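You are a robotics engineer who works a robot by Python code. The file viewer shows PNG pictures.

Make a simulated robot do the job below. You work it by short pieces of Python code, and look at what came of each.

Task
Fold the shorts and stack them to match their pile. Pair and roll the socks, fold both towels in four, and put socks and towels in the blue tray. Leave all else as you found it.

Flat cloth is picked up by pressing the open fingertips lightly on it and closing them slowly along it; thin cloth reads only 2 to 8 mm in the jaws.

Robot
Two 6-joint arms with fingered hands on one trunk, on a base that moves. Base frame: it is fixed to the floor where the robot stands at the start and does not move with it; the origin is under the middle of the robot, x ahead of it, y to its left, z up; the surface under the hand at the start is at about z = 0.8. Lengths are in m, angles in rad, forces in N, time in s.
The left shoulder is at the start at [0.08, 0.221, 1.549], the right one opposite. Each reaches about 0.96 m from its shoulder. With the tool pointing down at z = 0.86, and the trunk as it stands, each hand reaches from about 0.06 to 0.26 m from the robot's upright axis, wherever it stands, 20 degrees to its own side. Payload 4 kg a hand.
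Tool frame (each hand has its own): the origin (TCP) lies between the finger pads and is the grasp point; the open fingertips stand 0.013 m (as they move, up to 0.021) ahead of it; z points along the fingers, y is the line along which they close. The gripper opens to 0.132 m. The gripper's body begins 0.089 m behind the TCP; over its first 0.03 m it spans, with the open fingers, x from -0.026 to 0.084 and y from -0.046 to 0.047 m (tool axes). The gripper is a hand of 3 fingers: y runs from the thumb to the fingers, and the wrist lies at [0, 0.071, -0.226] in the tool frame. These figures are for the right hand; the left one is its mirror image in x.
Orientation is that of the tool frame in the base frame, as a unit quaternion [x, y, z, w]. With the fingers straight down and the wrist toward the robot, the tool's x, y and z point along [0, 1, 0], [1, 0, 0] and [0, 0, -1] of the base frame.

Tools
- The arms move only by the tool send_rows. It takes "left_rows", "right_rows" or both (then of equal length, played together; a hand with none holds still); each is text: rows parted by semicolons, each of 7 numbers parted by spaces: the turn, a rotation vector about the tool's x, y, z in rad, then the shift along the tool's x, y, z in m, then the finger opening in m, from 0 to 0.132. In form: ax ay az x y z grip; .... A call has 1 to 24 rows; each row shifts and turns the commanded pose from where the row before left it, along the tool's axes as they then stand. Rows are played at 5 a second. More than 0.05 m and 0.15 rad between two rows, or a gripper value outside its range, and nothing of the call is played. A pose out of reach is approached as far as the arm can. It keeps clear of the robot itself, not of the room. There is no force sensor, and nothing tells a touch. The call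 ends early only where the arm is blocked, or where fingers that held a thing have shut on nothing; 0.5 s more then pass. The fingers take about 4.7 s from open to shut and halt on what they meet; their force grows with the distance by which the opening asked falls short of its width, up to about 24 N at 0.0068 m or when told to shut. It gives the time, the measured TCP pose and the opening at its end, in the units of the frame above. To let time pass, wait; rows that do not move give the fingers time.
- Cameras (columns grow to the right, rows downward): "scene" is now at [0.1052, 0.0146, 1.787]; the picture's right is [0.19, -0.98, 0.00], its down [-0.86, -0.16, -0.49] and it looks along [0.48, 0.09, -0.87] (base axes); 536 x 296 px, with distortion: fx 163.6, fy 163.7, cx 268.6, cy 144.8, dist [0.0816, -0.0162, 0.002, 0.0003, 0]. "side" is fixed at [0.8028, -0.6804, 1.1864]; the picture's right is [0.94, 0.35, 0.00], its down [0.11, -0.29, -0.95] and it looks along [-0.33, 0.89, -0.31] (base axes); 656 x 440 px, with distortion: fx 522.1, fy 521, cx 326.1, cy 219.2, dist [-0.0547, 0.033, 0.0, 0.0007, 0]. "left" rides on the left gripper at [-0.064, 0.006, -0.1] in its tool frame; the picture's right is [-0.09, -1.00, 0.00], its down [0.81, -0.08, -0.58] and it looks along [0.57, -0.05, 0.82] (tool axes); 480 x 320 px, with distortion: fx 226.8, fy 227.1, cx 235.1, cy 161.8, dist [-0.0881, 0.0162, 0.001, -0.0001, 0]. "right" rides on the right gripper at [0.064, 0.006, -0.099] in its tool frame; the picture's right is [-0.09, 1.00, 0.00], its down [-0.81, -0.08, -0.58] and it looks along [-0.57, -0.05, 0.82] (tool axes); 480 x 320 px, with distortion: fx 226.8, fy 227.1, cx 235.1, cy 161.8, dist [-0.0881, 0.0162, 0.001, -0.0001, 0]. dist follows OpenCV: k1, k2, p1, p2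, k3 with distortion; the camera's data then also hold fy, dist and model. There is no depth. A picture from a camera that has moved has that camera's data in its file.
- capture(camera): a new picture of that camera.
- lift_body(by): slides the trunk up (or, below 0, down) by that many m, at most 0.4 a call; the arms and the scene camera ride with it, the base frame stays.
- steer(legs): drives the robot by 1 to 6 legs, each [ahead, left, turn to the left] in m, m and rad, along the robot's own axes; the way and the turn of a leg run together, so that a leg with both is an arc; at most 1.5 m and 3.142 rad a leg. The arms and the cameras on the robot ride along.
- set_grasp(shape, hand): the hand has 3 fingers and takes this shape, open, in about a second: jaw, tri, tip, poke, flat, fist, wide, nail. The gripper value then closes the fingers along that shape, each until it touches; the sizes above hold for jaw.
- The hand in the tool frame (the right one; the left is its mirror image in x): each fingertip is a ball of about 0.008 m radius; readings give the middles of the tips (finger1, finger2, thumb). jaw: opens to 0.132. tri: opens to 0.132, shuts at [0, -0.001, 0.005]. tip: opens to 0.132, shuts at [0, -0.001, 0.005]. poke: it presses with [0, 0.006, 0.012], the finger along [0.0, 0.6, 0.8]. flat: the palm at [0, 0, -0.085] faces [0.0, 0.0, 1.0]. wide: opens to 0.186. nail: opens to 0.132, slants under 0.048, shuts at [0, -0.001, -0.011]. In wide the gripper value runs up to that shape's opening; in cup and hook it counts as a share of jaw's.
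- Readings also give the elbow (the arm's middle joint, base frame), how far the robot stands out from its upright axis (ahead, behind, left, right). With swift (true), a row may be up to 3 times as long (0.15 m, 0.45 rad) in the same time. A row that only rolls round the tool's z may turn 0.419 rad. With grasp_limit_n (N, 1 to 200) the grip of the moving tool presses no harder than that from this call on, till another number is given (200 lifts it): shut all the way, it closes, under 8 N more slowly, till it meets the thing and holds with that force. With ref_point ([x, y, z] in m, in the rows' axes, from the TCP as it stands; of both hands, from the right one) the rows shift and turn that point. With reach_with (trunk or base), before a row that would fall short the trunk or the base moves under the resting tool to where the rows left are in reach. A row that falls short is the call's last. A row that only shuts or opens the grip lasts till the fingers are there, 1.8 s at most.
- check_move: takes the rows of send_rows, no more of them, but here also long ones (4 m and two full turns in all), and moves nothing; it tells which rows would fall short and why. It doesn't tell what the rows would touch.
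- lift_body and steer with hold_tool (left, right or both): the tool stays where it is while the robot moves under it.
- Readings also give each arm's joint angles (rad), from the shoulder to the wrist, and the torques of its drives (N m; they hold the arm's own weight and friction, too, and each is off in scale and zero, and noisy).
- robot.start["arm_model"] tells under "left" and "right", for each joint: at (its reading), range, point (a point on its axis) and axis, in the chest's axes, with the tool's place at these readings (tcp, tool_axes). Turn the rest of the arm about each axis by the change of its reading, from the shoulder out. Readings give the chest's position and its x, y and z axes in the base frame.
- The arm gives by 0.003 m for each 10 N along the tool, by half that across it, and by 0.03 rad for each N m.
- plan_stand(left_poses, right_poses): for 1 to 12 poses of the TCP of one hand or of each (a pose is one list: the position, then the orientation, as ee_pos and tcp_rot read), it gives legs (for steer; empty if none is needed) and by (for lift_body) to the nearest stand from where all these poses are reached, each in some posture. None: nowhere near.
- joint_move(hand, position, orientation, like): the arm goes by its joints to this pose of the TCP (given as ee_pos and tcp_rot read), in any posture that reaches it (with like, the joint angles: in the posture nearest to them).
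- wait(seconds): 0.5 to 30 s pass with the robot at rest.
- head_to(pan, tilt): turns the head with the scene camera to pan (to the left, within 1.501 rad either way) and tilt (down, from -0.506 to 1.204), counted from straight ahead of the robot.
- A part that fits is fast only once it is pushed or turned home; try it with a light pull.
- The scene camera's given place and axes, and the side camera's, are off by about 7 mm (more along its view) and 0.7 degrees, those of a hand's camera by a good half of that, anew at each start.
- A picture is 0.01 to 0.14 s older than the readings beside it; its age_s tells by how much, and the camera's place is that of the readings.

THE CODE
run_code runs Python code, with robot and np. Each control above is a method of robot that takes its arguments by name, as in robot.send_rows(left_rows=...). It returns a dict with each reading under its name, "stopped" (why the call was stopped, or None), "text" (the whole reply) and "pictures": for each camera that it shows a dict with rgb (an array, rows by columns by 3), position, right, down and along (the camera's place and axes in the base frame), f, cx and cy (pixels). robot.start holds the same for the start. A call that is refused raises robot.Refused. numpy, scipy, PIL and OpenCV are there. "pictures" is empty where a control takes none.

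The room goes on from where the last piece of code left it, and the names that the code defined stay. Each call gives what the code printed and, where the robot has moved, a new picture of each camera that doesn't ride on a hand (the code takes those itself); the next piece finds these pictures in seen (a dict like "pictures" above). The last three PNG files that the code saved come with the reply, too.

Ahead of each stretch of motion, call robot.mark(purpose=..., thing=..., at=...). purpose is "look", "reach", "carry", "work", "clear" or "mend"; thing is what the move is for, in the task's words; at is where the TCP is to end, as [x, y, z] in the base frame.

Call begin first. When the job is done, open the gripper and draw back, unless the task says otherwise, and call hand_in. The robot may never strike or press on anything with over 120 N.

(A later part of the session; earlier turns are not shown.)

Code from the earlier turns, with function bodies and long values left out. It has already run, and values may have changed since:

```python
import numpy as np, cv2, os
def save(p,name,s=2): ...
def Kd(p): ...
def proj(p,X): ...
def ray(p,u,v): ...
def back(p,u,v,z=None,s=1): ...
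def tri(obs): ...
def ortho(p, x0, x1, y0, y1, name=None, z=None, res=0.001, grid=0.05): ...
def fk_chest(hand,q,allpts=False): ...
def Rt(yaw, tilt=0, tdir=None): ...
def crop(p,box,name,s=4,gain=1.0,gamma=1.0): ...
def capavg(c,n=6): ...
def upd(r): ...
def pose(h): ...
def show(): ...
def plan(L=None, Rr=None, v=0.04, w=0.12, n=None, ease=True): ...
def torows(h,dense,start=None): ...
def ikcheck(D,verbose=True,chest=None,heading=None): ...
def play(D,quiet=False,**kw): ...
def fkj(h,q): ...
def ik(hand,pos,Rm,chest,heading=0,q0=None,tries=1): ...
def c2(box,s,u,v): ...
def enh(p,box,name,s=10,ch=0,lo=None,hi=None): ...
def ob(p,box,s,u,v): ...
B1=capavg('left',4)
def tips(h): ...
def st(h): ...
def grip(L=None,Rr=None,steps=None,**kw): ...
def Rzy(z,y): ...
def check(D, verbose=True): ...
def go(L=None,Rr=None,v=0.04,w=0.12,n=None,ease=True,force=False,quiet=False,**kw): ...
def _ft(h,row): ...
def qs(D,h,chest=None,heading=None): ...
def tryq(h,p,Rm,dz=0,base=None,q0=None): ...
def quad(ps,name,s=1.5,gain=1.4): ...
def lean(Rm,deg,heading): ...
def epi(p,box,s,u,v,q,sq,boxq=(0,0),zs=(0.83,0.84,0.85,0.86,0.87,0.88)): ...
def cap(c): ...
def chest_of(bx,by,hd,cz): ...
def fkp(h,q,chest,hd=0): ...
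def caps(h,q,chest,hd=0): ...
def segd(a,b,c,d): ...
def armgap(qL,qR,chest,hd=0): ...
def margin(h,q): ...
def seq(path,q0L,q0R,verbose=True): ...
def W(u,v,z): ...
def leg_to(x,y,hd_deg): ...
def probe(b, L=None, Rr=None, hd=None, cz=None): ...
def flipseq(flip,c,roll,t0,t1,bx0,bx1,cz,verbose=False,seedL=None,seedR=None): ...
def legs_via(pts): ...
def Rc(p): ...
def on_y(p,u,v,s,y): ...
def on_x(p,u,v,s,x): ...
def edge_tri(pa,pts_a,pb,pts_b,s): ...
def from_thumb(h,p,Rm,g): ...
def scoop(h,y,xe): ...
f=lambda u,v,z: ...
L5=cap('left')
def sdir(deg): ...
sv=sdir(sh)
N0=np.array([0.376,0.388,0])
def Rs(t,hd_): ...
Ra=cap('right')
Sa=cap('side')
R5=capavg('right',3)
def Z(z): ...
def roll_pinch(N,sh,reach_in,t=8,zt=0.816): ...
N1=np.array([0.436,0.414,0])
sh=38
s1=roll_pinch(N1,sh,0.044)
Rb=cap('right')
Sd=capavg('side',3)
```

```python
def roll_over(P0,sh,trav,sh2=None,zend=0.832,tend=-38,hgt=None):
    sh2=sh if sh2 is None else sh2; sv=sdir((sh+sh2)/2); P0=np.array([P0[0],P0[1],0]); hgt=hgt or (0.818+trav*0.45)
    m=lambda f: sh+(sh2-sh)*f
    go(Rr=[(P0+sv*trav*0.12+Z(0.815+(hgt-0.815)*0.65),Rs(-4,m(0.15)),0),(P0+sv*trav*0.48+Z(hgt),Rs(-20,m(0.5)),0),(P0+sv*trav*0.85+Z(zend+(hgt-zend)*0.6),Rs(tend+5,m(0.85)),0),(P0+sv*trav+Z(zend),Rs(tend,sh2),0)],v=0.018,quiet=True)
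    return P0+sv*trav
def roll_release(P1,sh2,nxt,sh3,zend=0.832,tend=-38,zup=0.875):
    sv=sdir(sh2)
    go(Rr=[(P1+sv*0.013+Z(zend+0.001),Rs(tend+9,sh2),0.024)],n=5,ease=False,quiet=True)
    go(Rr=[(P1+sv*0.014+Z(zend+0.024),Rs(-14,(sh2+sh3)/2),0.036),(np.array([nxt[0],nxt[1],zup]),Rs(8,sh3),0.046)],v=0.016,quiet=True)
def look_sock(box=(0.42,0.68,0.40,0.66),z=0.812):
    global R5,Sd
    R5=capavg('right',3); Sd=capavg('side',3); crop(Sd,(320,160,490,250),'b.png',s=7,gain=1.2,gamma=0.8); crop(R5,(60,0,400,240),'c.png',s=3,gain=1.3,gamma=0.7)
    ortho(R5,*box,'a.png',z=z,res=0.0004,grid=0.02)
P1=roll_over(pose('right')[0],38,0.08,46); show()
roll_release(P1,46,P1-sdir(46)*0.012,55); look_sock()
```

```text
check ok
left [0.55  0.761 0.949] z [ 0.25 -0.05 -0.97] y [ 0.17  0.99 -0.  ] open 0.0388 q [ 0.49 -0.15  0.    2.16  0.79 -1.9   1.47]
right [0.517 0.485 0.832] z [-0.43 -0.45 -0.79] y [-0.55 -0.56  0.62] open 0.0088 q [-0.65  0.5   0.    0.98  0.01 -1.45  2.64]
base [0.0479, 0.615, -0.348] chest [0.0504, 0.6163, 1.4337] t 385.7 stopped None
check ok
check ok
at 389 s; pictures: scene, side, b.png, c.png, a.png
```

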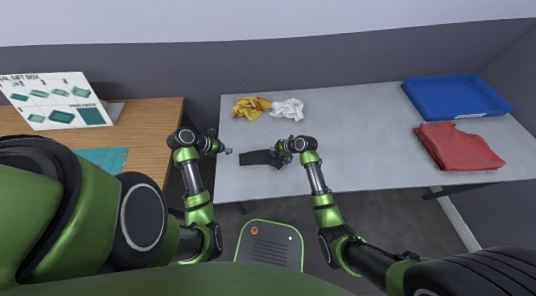

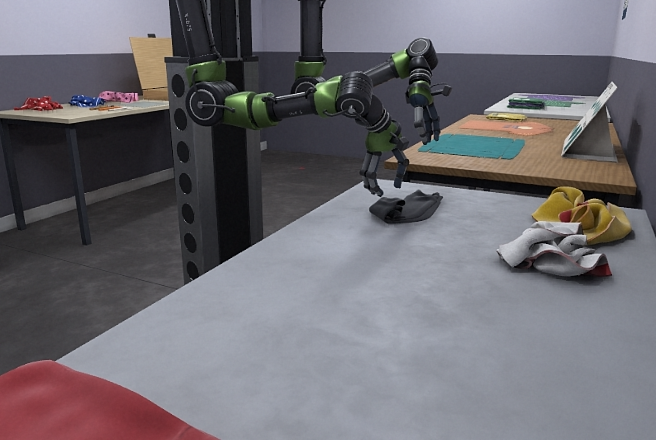

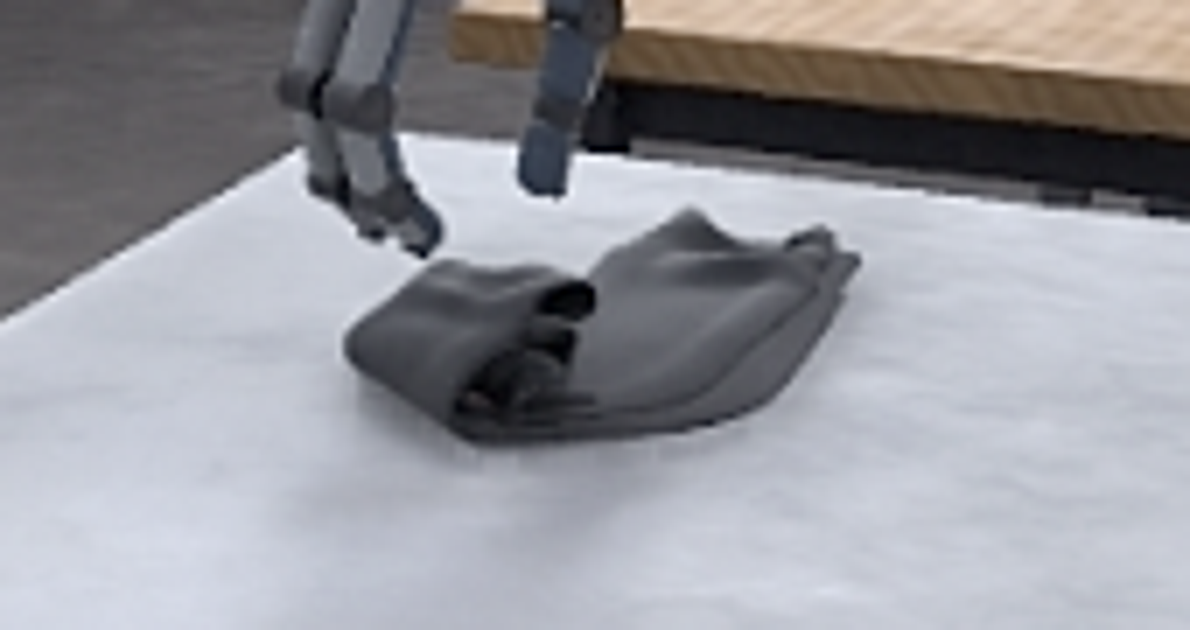

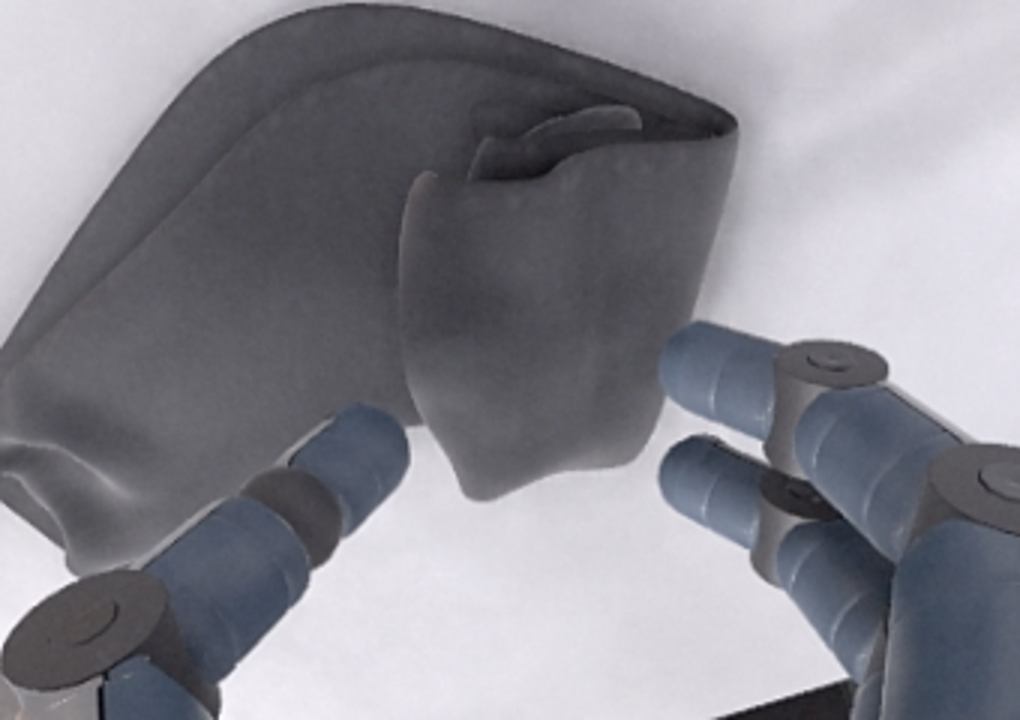

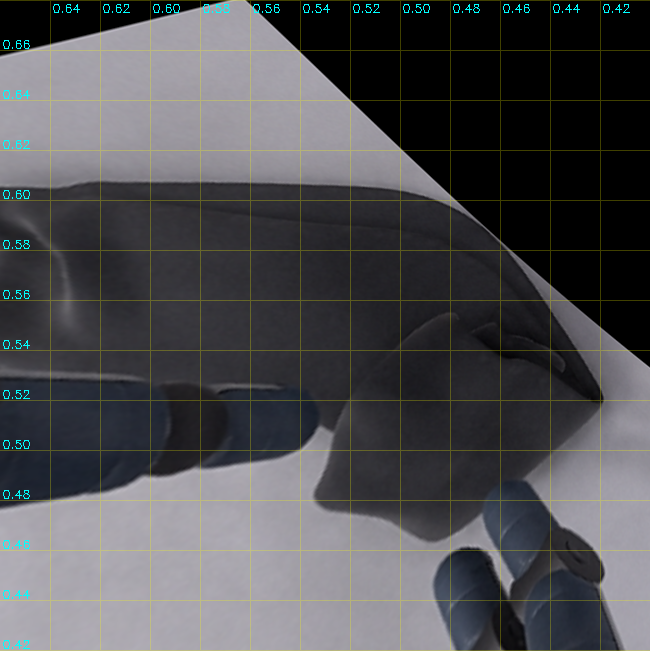

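```python
robot.mark(purpose='work',thing='socks',at=[0.556,0.533,0.837])
roll_pinch((0.493,0.452),43,0.048,t=15); show()
Ra=cap('right')
P1=roll_over(pose('right')[0],43,0.075,70,zend=0.836,tend=-42); show()
Rb=cap('right')
roll_release(P1,70,P1-sdir(70)*0.012,76,zend=0.836,tend=-42,zup=0.882); look_sock((0.46,0.72,0.44,0.70))
```

```text
check ok
check ok
left [0.55  0.761 0.949] z [ 0.25 -0.05 -0.97] y [ 0.17  0.99 -0.  ] open 0.0388 q [ 0.49 -0.14  0.    2.15  0.79 -1.9   1.47]
right [0.515 0.474 0.818] z [ 0.19  0.18 -0.96] y [-0.7  -0.66 -0.27] open 0.018 q [-0.36 -0.02  0.    1.58  0.78 -0.91  2.12]
base [0.0479, 0.615, -0.348] chest [0.0489, 0.6157, 1.4338] t 392.9 stopped None
check ok
left [0.55  0.761 0.949] z [ 0.25 -0.05 -0.97] y [ 0.17  0.99 -0.  ] open 0.0388 q [ 0.49 -0.15  0.    2.16  0.79 -1.9   1.47]
right [0.557 0.537 0.834] z [-0.23 -0.63 -0.74] y [-0.25 -0.7   0.67] open 0.0148 q [-0.78  0.72  0.    0.58 -0.03 -1.33  2.36]
base [0.0479, 0.615, -0.348] chest [0.0505, 0.6165, 1.4337] t 395.8 stopped None
check ok
check ok
at 400 s; pictures: scene, side, b.png, c.png, a.png
```

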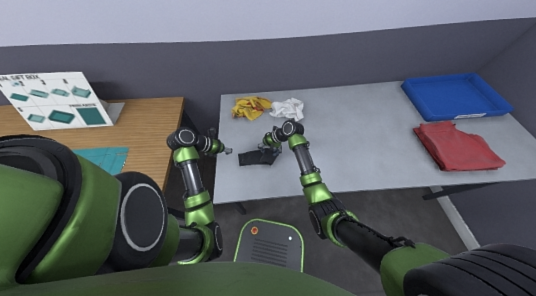

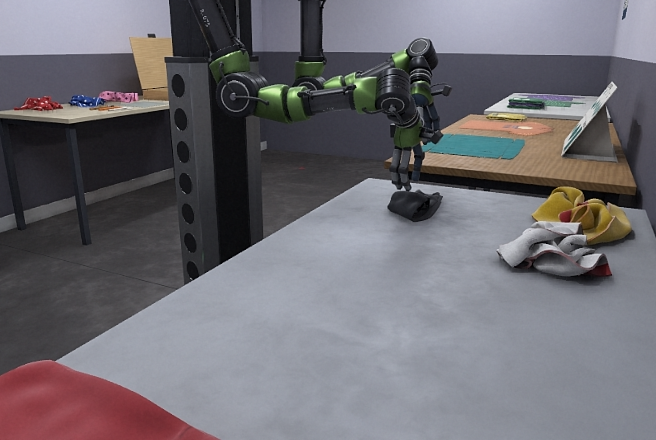

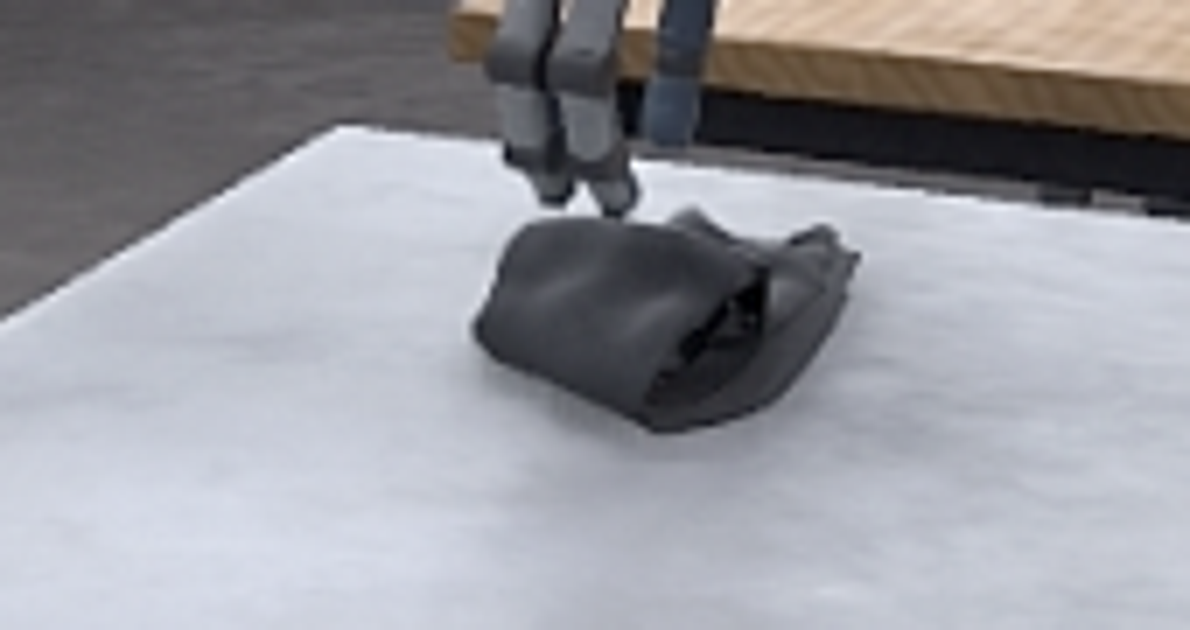

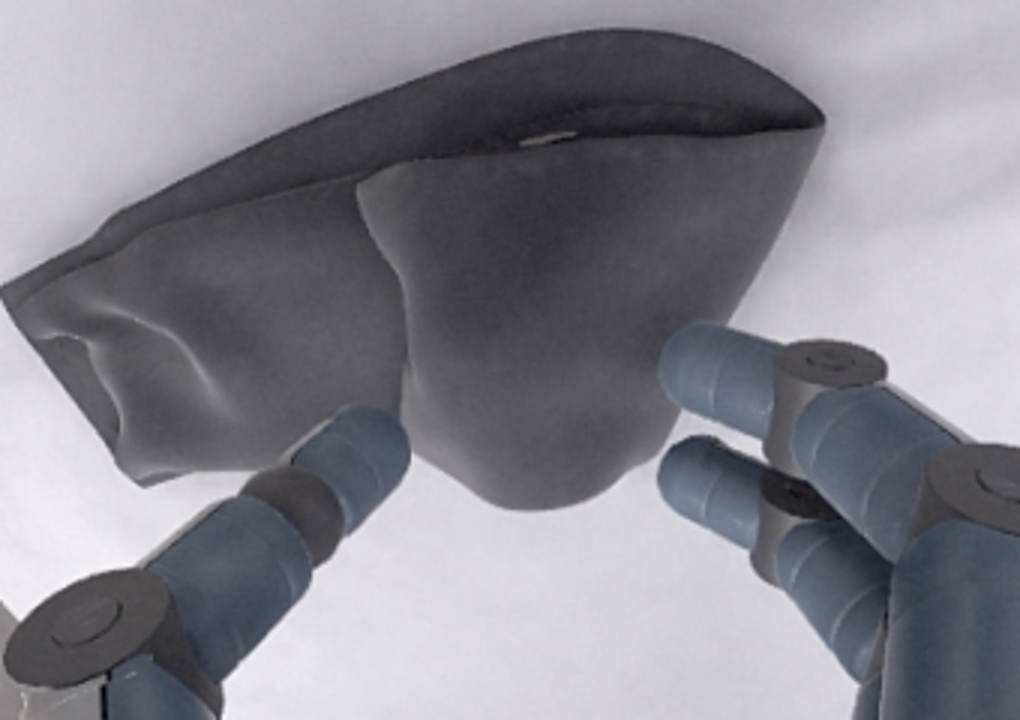

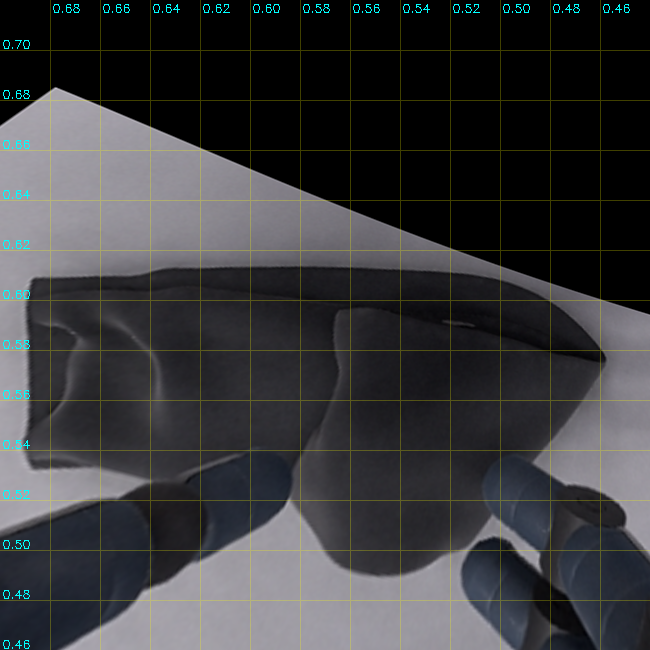

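```python
def RsL(t,hd_): return Rt(hd_,abs(t),hd_ if t>=0 else hd_-180)
def goL(ks,**k): return go(L=ks,quiet=True,**k)
def roll_pinchL(N,sh,reach_in,t=8):
    sv=sdir(sh); N=np.array([N[0],N[1],0]); dist=reach_in+0.012; g=dist-0.017; mid=-0.012+dist/2
    zc=0.8090+0.004+dist/2*np.sin(np.radians(t))
    goL([(N+sv*(mid-0.005)+Z(zc+0.025),RsL(t,sh),g),(N+sv*mid+Z(zc),RsL(t,sh),g)],v=0.02)
    n=int(np.ceil(g/0.0053))
    goL([(N+sv*(mid+g*0.2)+Z(0.8145+0.016*np.sin(np.radians(t))),RsL(t,sh),0.003)],n=n,ease=False); grip(L=[0])
def roll_overL(P0,sh,trav,sh2,zend,tend,hgt=None,tdir=None):
    sv=sdir((sh+sh2)/2 if tdir is None else tdir); P0=np.array([P0[0],P0[1],0]); hgt=hgt or (0.82+trav*0.45)
    m=lambda f: sh+(sh2-sh)*f
    goL([(P0+sv*trav*0.12+Z(0.818+(hgt-0.818)*0.65),RsL(0,m(0.15)),0),(P0+sv*trav*0.48+Z(hgt),RsL(-20,m(0.5)),0),(P0+sv*trav*0.85+Z(zend+(hgt-zend)*0.6),RsL(tend+7,m(0.85)),0),(P0+sv*trav+Z(zend),RsL(tend,sh2),0)],v=0.018)
    return P0+sv*trav
def roll_releaseL(P1,sh2,nxt,sh3,zend,tend,zup):
    sv=sdir(sh2)
    goL([(P1+sv*0.015+Z(zend+0.002),RsL(tend+10,sh2),0.03)],n=6,ease=False)
    goL([(P1+sv*0.016+Z(zend+0.028),RsL(-15,(sh2+sh3)/2),0.046),(np.array([nxt[0],nxt[1],zup]),RsL(10,sh3),0.055)],v=0.016)
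def look_sockL(box,z=0.812):
    global L5,Sd
    L5=capavg('left',3); Sd=capavg('side',3); crop(Sd,(330,150,500,240),'b.png',s=7,gain=1.2,gamma=0.8); crop(L5,(80,0,420,240),'c.png',s=3,gain=1.3,gamma=0.7)
    ortho(L5,*box,'a.png',z=z,res=0.0004,grid=0.02)
robot.mark(purpose='reach',thing='socks',at=[0.555,0.507,0.825])
go(L=[((0.55,0.66,0.925),Rt(72,10,20),0.05),((0.552,0.505,0.885),RsL(14,62),0.055)],Rr=[((0.50,0.39,0.93),Rt(-108,12,20),0.046),((0.44,0.22,0.96),Rt(-110,18,-10),0.046)],v=0.04,quiet=True)
look_sockL((0.46,0.72,0.42,0.68))
```

```text
check ok
at 403 s; pictures: scene, side, b.png, c.png, a.png
```

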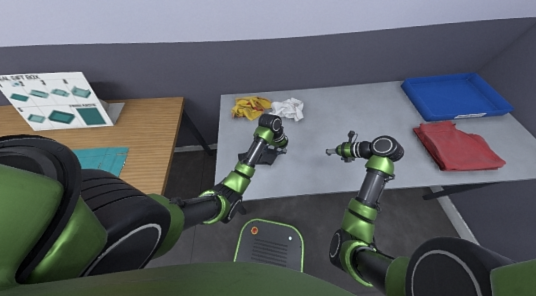

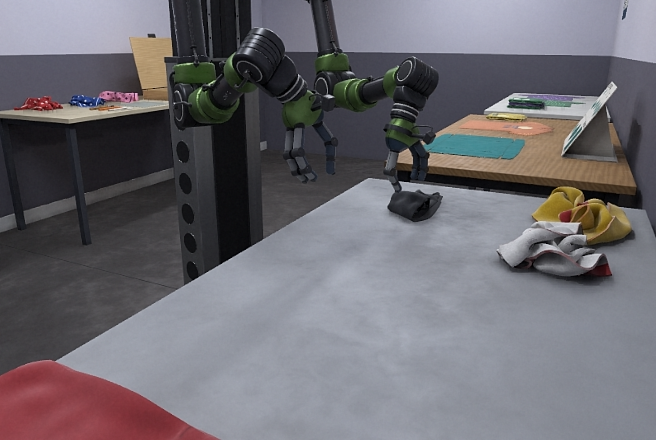

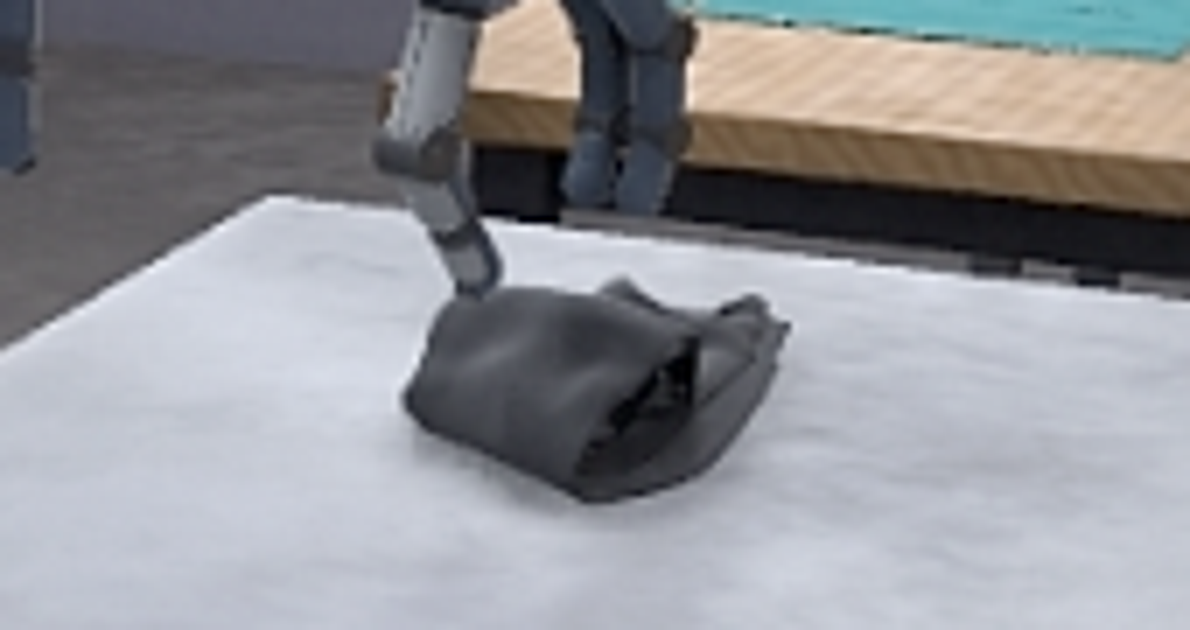

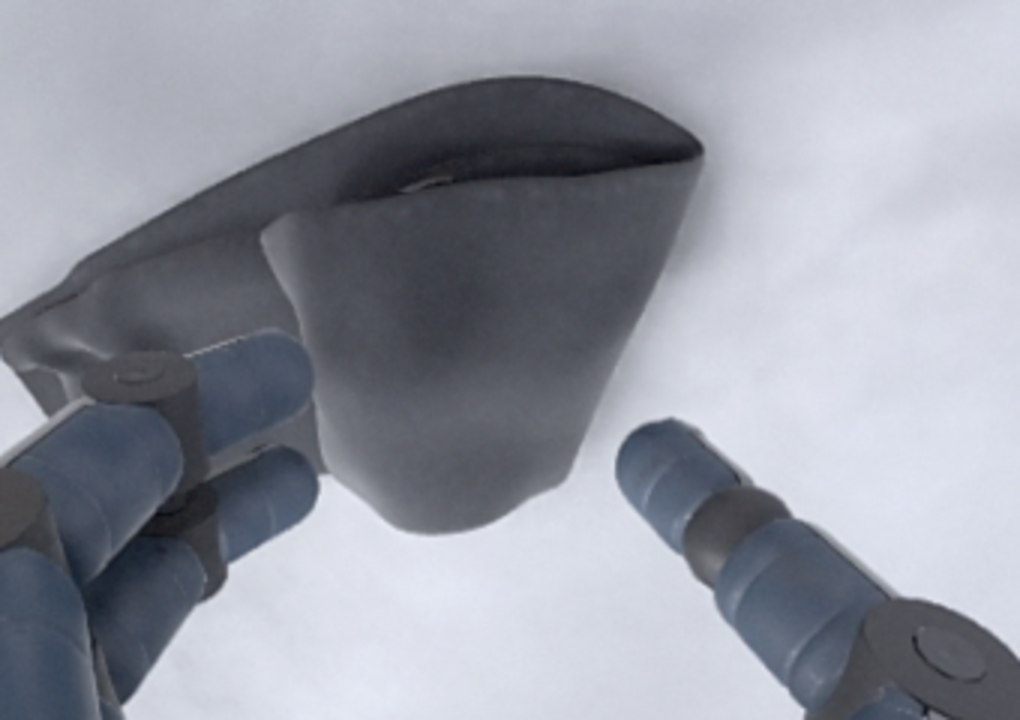

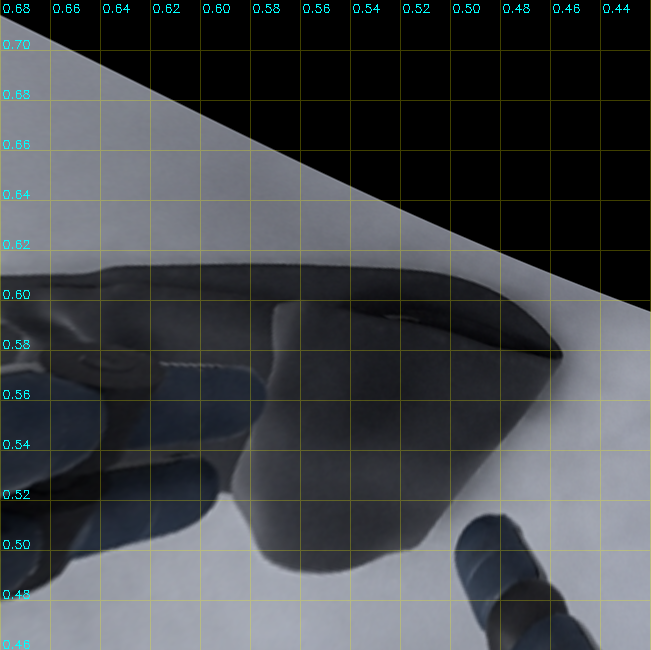

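```python
robot.mark(purpose='work',thing='socks',at=[0.572,0.598,0.84])
roll_pinchL((0.548,0.478),63,0.058,t=17); show()
La=cap('left')
P1=roll_overL(pose('left')[0],63,0.09,92,0.84,-45,tdir=85); show()
Lb=cap('left')
roll_releaseL(P1,92,P1-sdir(90)*0.012,90,0.84,-45,0.89); look_sockL((0.46,0.72,0.48,0.74))
```

```text
check ok
check ok
left [0.563 0.508 0.819] z [ 0.14  0.27 -0.95] y [0.43 0.85 0.3 ] open 0.0156 q [-0.32  0.22  0.    1.4   0.39 -1.54  1.77]
right [0.44 0.22 0.96] z [ 0.31 -0.05 -0.95] y [-0.33 -0.94 -0.05] open 0.0444 q [ 0.28  0.01  0.    2.    0.84 -1.84  1.49]
base [0.0479, 0.615, -0.348] chest [0.0494, 0.6142, 1.4338] t 407.4 stopped None
check ok
left [0.571 0.599 0.838] z [ 0.02 -0.71 -0.71] y [-0.03  0.71 -0.71] open 0.01 q [ 0.38  0.    0.    1.35  1.49 -1.55  1.36]
right [0.44  0.221 0.96 ] z [ 0.31 -0.05 -0.95] y [-0.33 -0.94 -0.05] open 0.0444 q [ 0.28  0.01  0.    2.    0.84 -1.84  1.49]
base [0.0479, 0.615, -0.348] chest [0.0497, 0.6149, 1.4337] t 410.4 stopped None
check ok
check ok
at 414 s; pictures: scene, side, b.png, c.png, a.png
```

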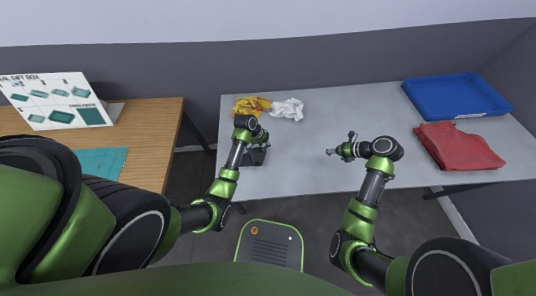

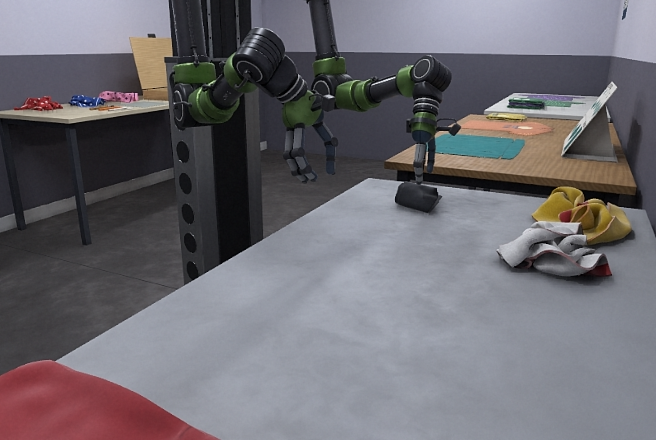

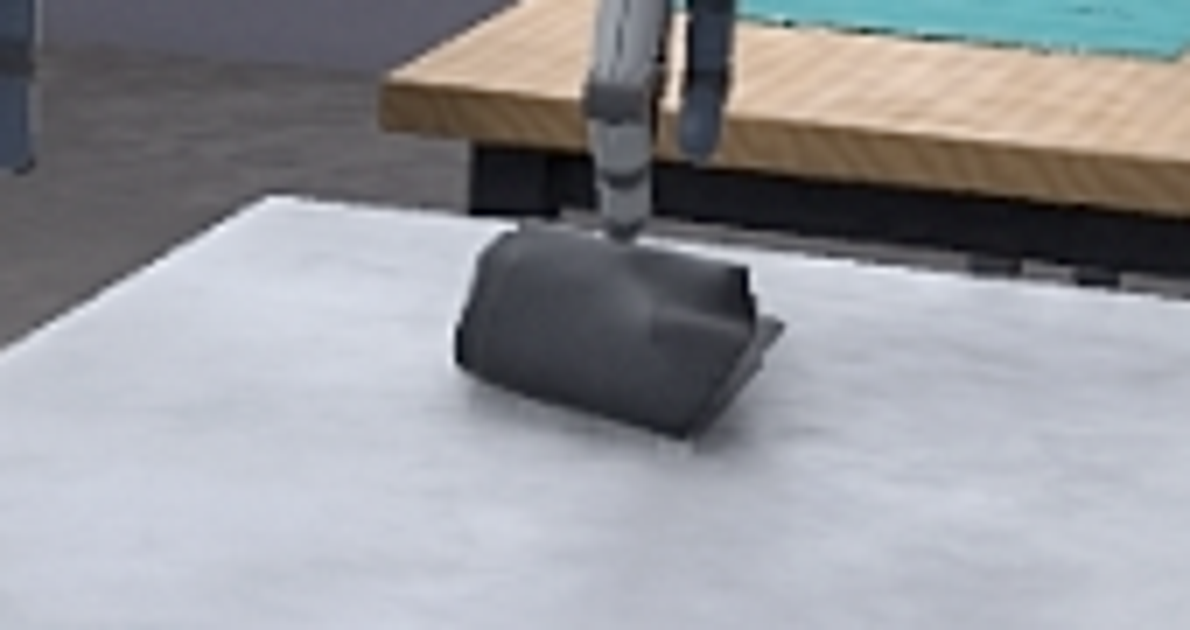

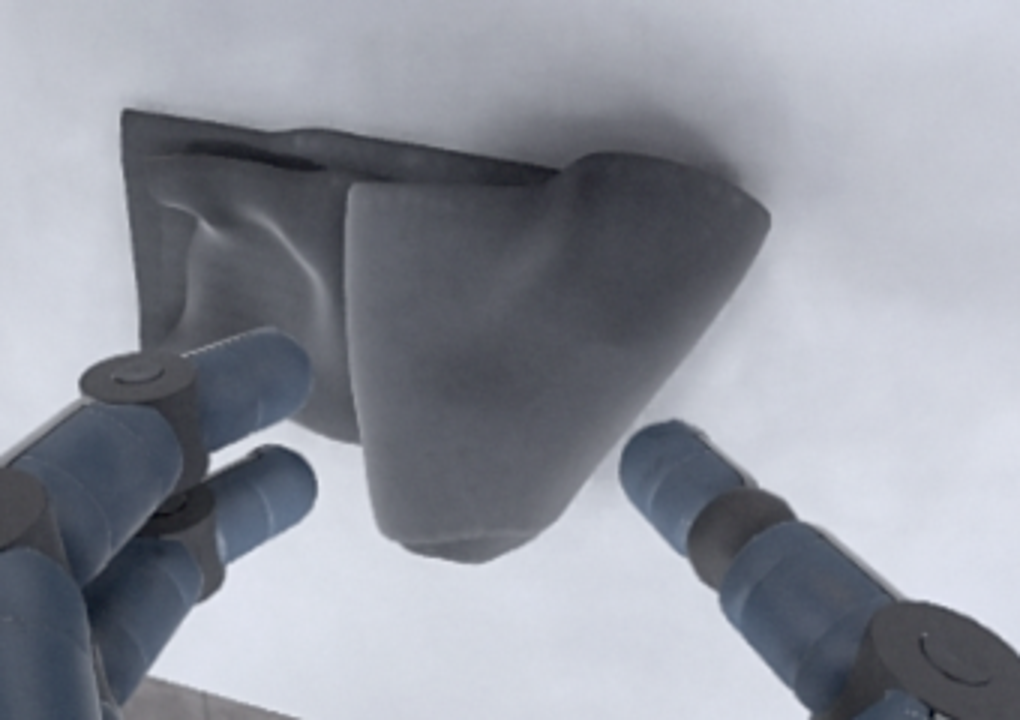

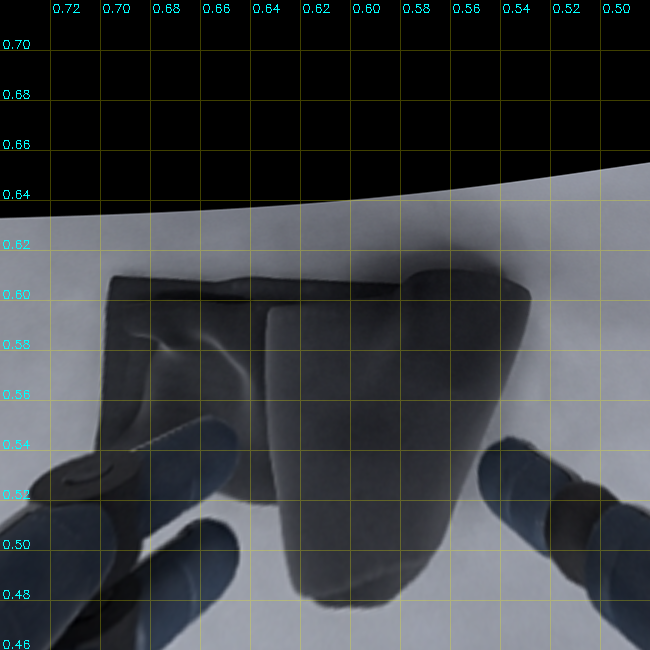

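```python
robot.mark(purpose='work',thing='socks',at=[0.565,0.668,0.842])
roll_pinchL((0.566,0.543),78,0.06,t=18); show()
P1=roll_overL(pose('left')[0],78,0.09,98,0.842,-47,tdir=92); show()
robot.mark(purpose='clear',thing='socks',at=[0.56,0.65,0.90])
roll_releaseL(P1,98,P1-sdir(90)*0.005,90,0.842,-47,0.905); look_sockL((0.44,0.70,0.54,0.80))
```

```text
check ok
check ok
left [0.574 0.576 0.823] z [ 0.07  0.31 -0.95] y [0.19 0.93 0.32] open 0.0192 q [-0.2   0.14  0.    1.52  0.35 -1.52  1.91]
right [0.44 0.22 0.96] z [ 0.31 -0.05 -0.95] y [-0.33 -0.94 -0.06] open 0.0444 q [ 0.28  0.01  0.    2.    0.84 -1.84  1.49]
base [0.0479, 0.615, -0.348] chest [0.0485, 0.614, 1.4338] t 418.5 stopped None
check ok
left [0.571 0.668 0.838] z [ 0.09 -0.73 -0.68] y [-0.1   0.67 -0.73] open 0.0156 q [ 0.58 -0.02  0.    1.35  1.5  -1.66  1.33]
right [0.441 0.221 0.96 ] z [ 0.31 -0.05 -0.95] y [-0.33 -0.94 -0.05] open 0.0444 q [ 0.28  0.01  0.    2.    0.84 -1.84  1.49]
base [0.0479, 0.615, -0.348] chest [0.0497, 0.6153, 1.4338] t 421.3 stopped None
check ok
check ok
at 425 s; pictures: scene, side, b.png, c.png, a.png
```

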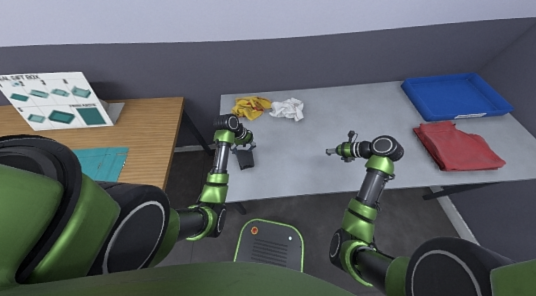

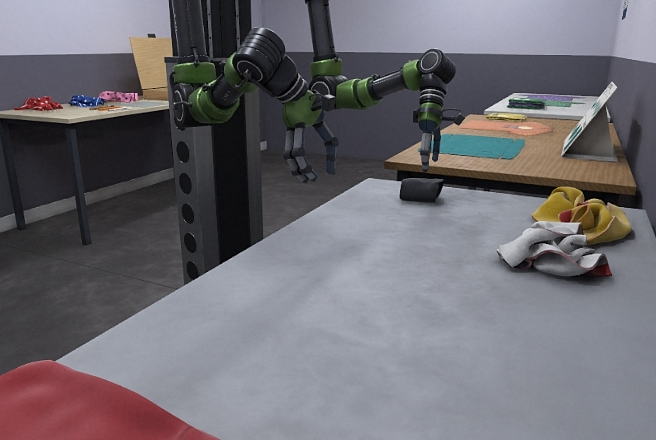

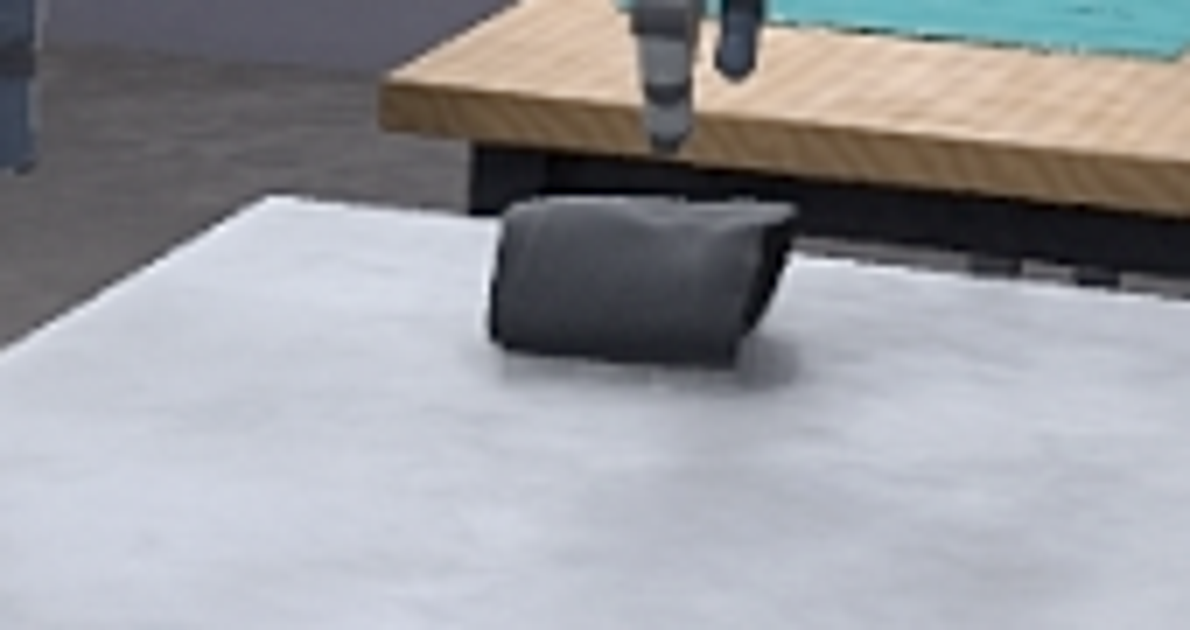

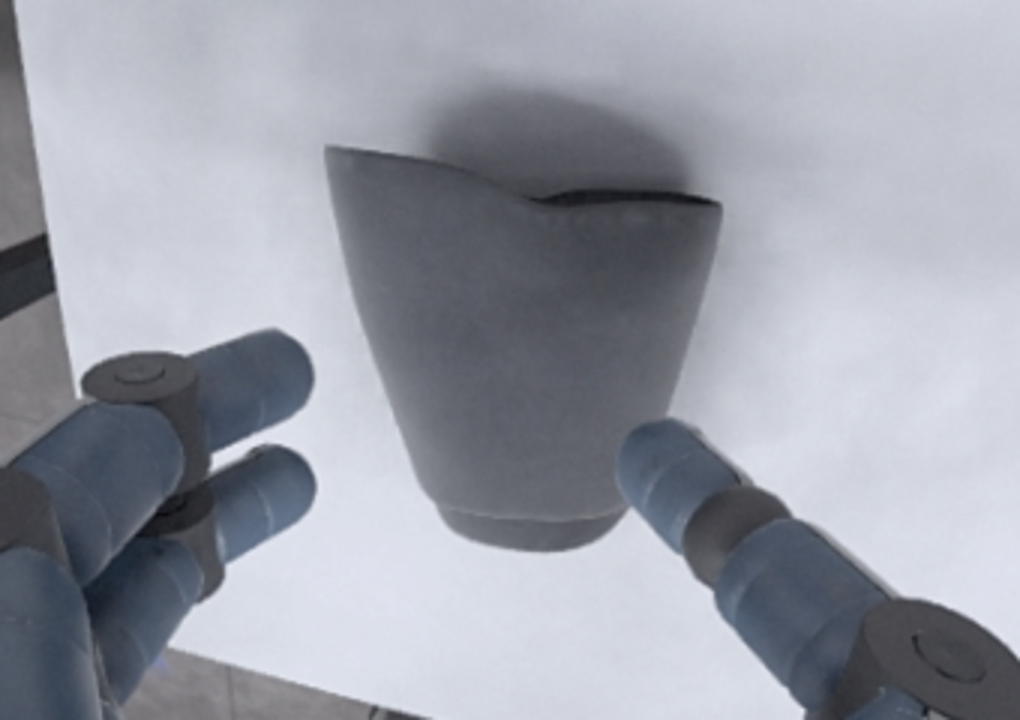

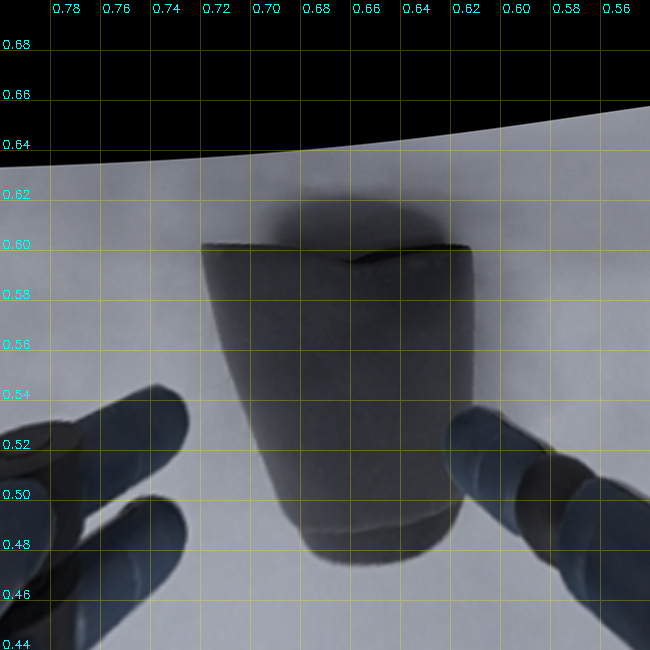

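```python
Sd=capavg('side',6); S1=capavg('scene',8)
crop(Sd,(485,175,650,290),'a.png',s=8,gain=1.15,gamma=0.85)
crop(S1,(222,85,312,130),'b.png',s=14,gain=0.95,gamma=1.3)
save(B1,'c.png',2)
```

```text
at 425 s; pictures: a.png, b.png, c.png
```

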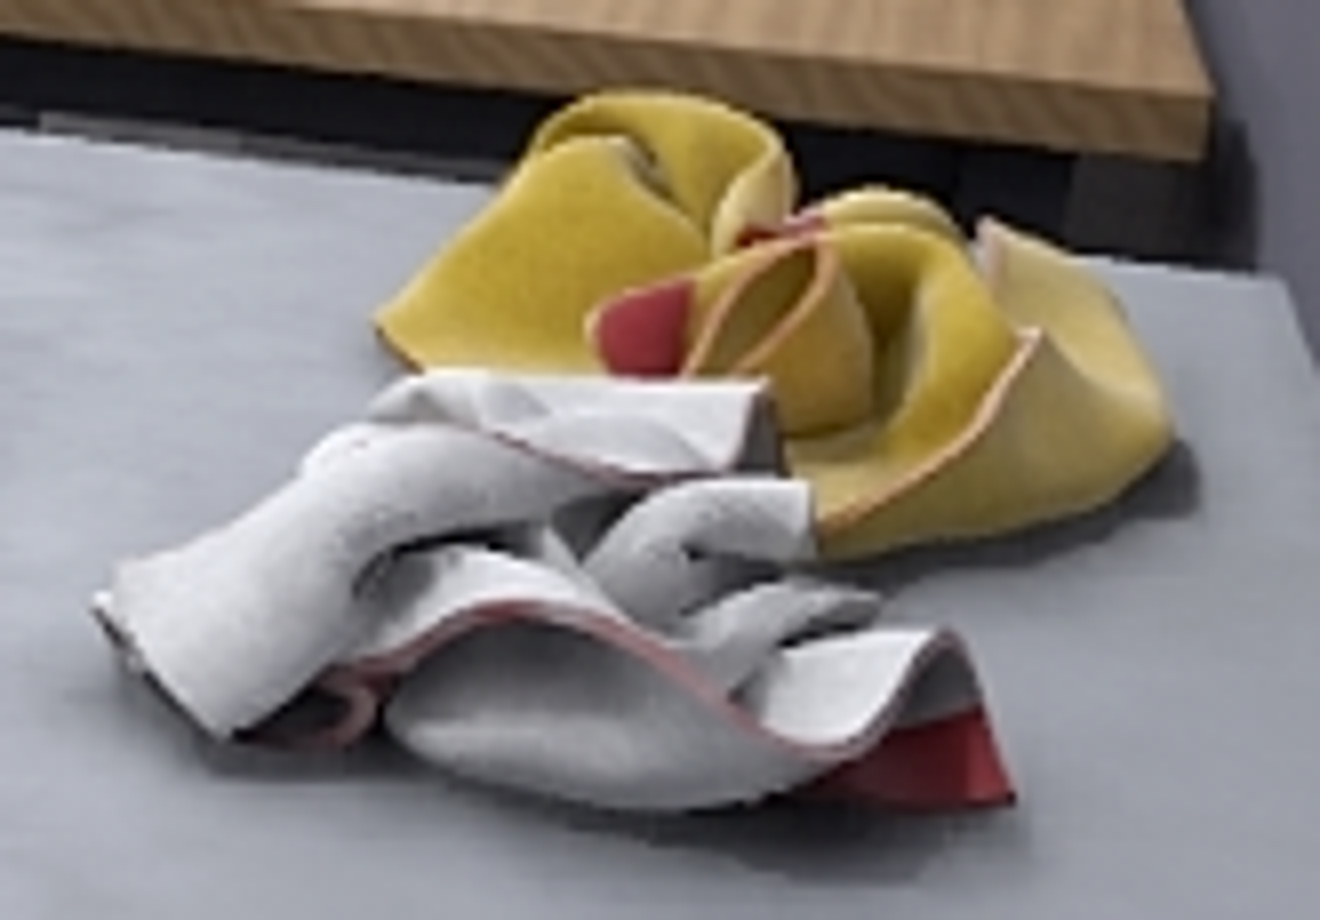

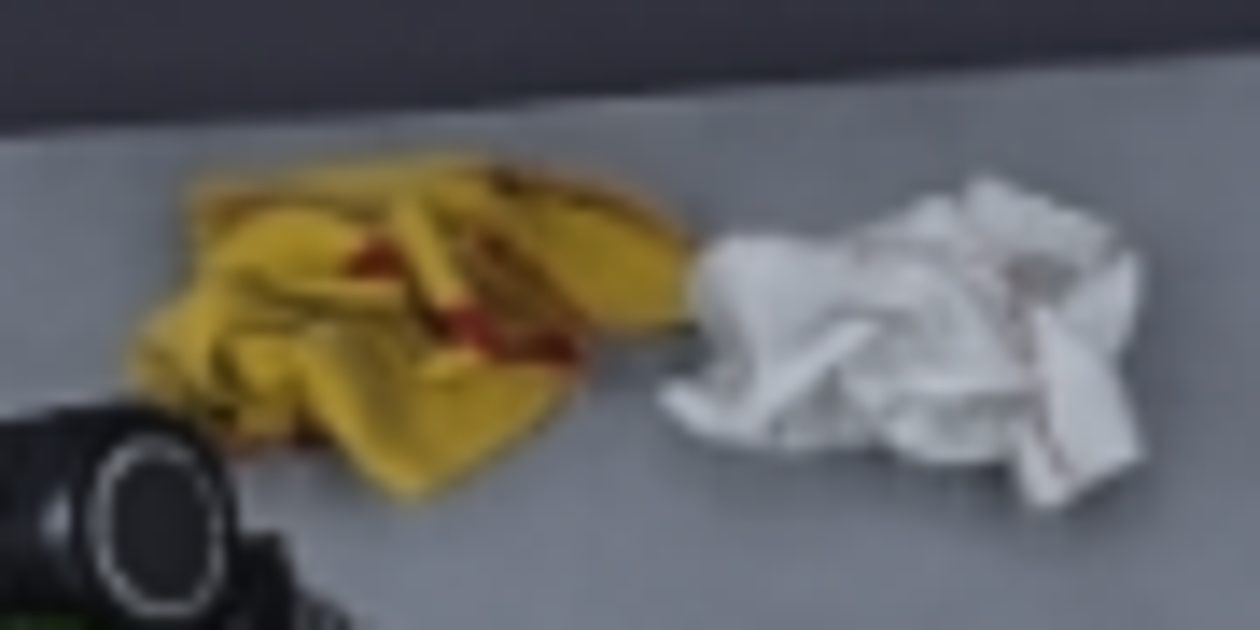

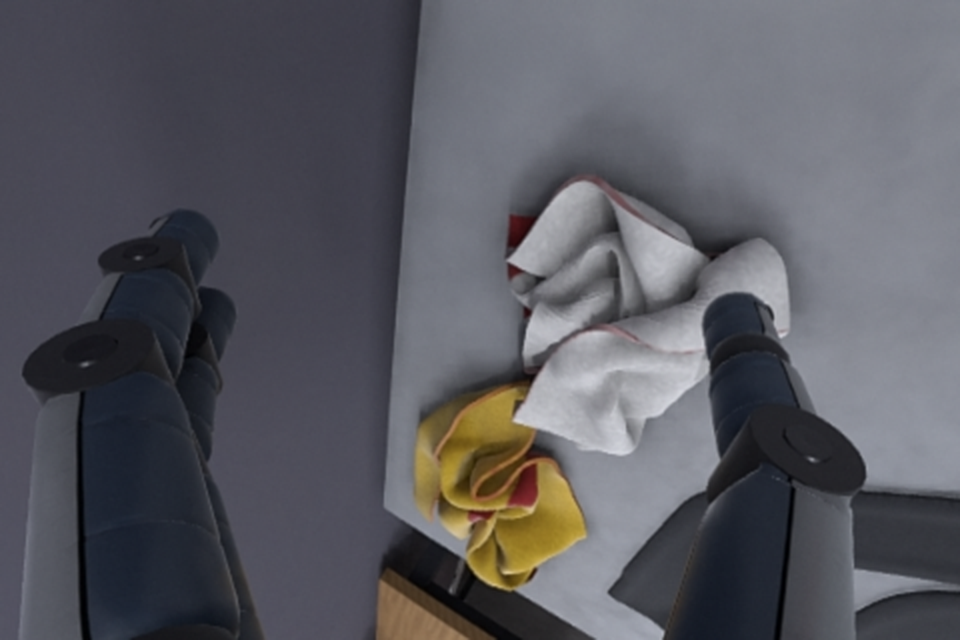

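```python
robot.mark(purpose='reach',thing='towels',at=[0.8,0.48,0.98])
upd(robot.steer(legs=legs_via([(0.22,0.34,0)])))
go(L=[((0.80,0.50,0.985),Rt(90,40,0),0.05)],Rr=[((0.80,0.25,0.985),Rt(-90,40,0),0.05)],v=0.04)
L6=capavg('left',4); R6=capavg('right',4); S6=capavg('scene',4)
crop(L6,(0,0,480,200),'a.png',s=3); crop(R6,(0,0,480,200),'b.png',s=3)
```

```text
left rows 8 bad [] margin 0.29 (5, 0) maxstep 0.11 end q [ 0.01 -0.02  0.    1.99  0.73 -1.36  1.37]
right rows 8 bad [] margin 0.21 (5, 0) maxstep 0.08 end q [-0.15 -0.02  0.    1.99  0.63 -1.26  1.49]
check ok
left err [-0.002  0.001  0.001] rot 0.007
right err [-0.001  0.001  0.001] rot 0.003
left [0.798 0.501 0.986] z [ 0.64  0.   -0.76] y [-0.01  1.   -0.  ] open 0.0508 q [ 0.01 -0.03  0.    2.01  0.72 -1.35  1.38]
right [0.799 0.251 0.986] z [ 0.64 -0.   -0.77] y [ 0. -1.  0.] open 0.048 q [-0.15 -0.02  0.    2.    0.62 -1.26  1.49]
base [0.2214, 0.344, 0.007] chest [0.2201, 0.3455, 1.4337] t 430.1 stopped None
at 430 s; pictures: scene, side, a.png, b.png
```

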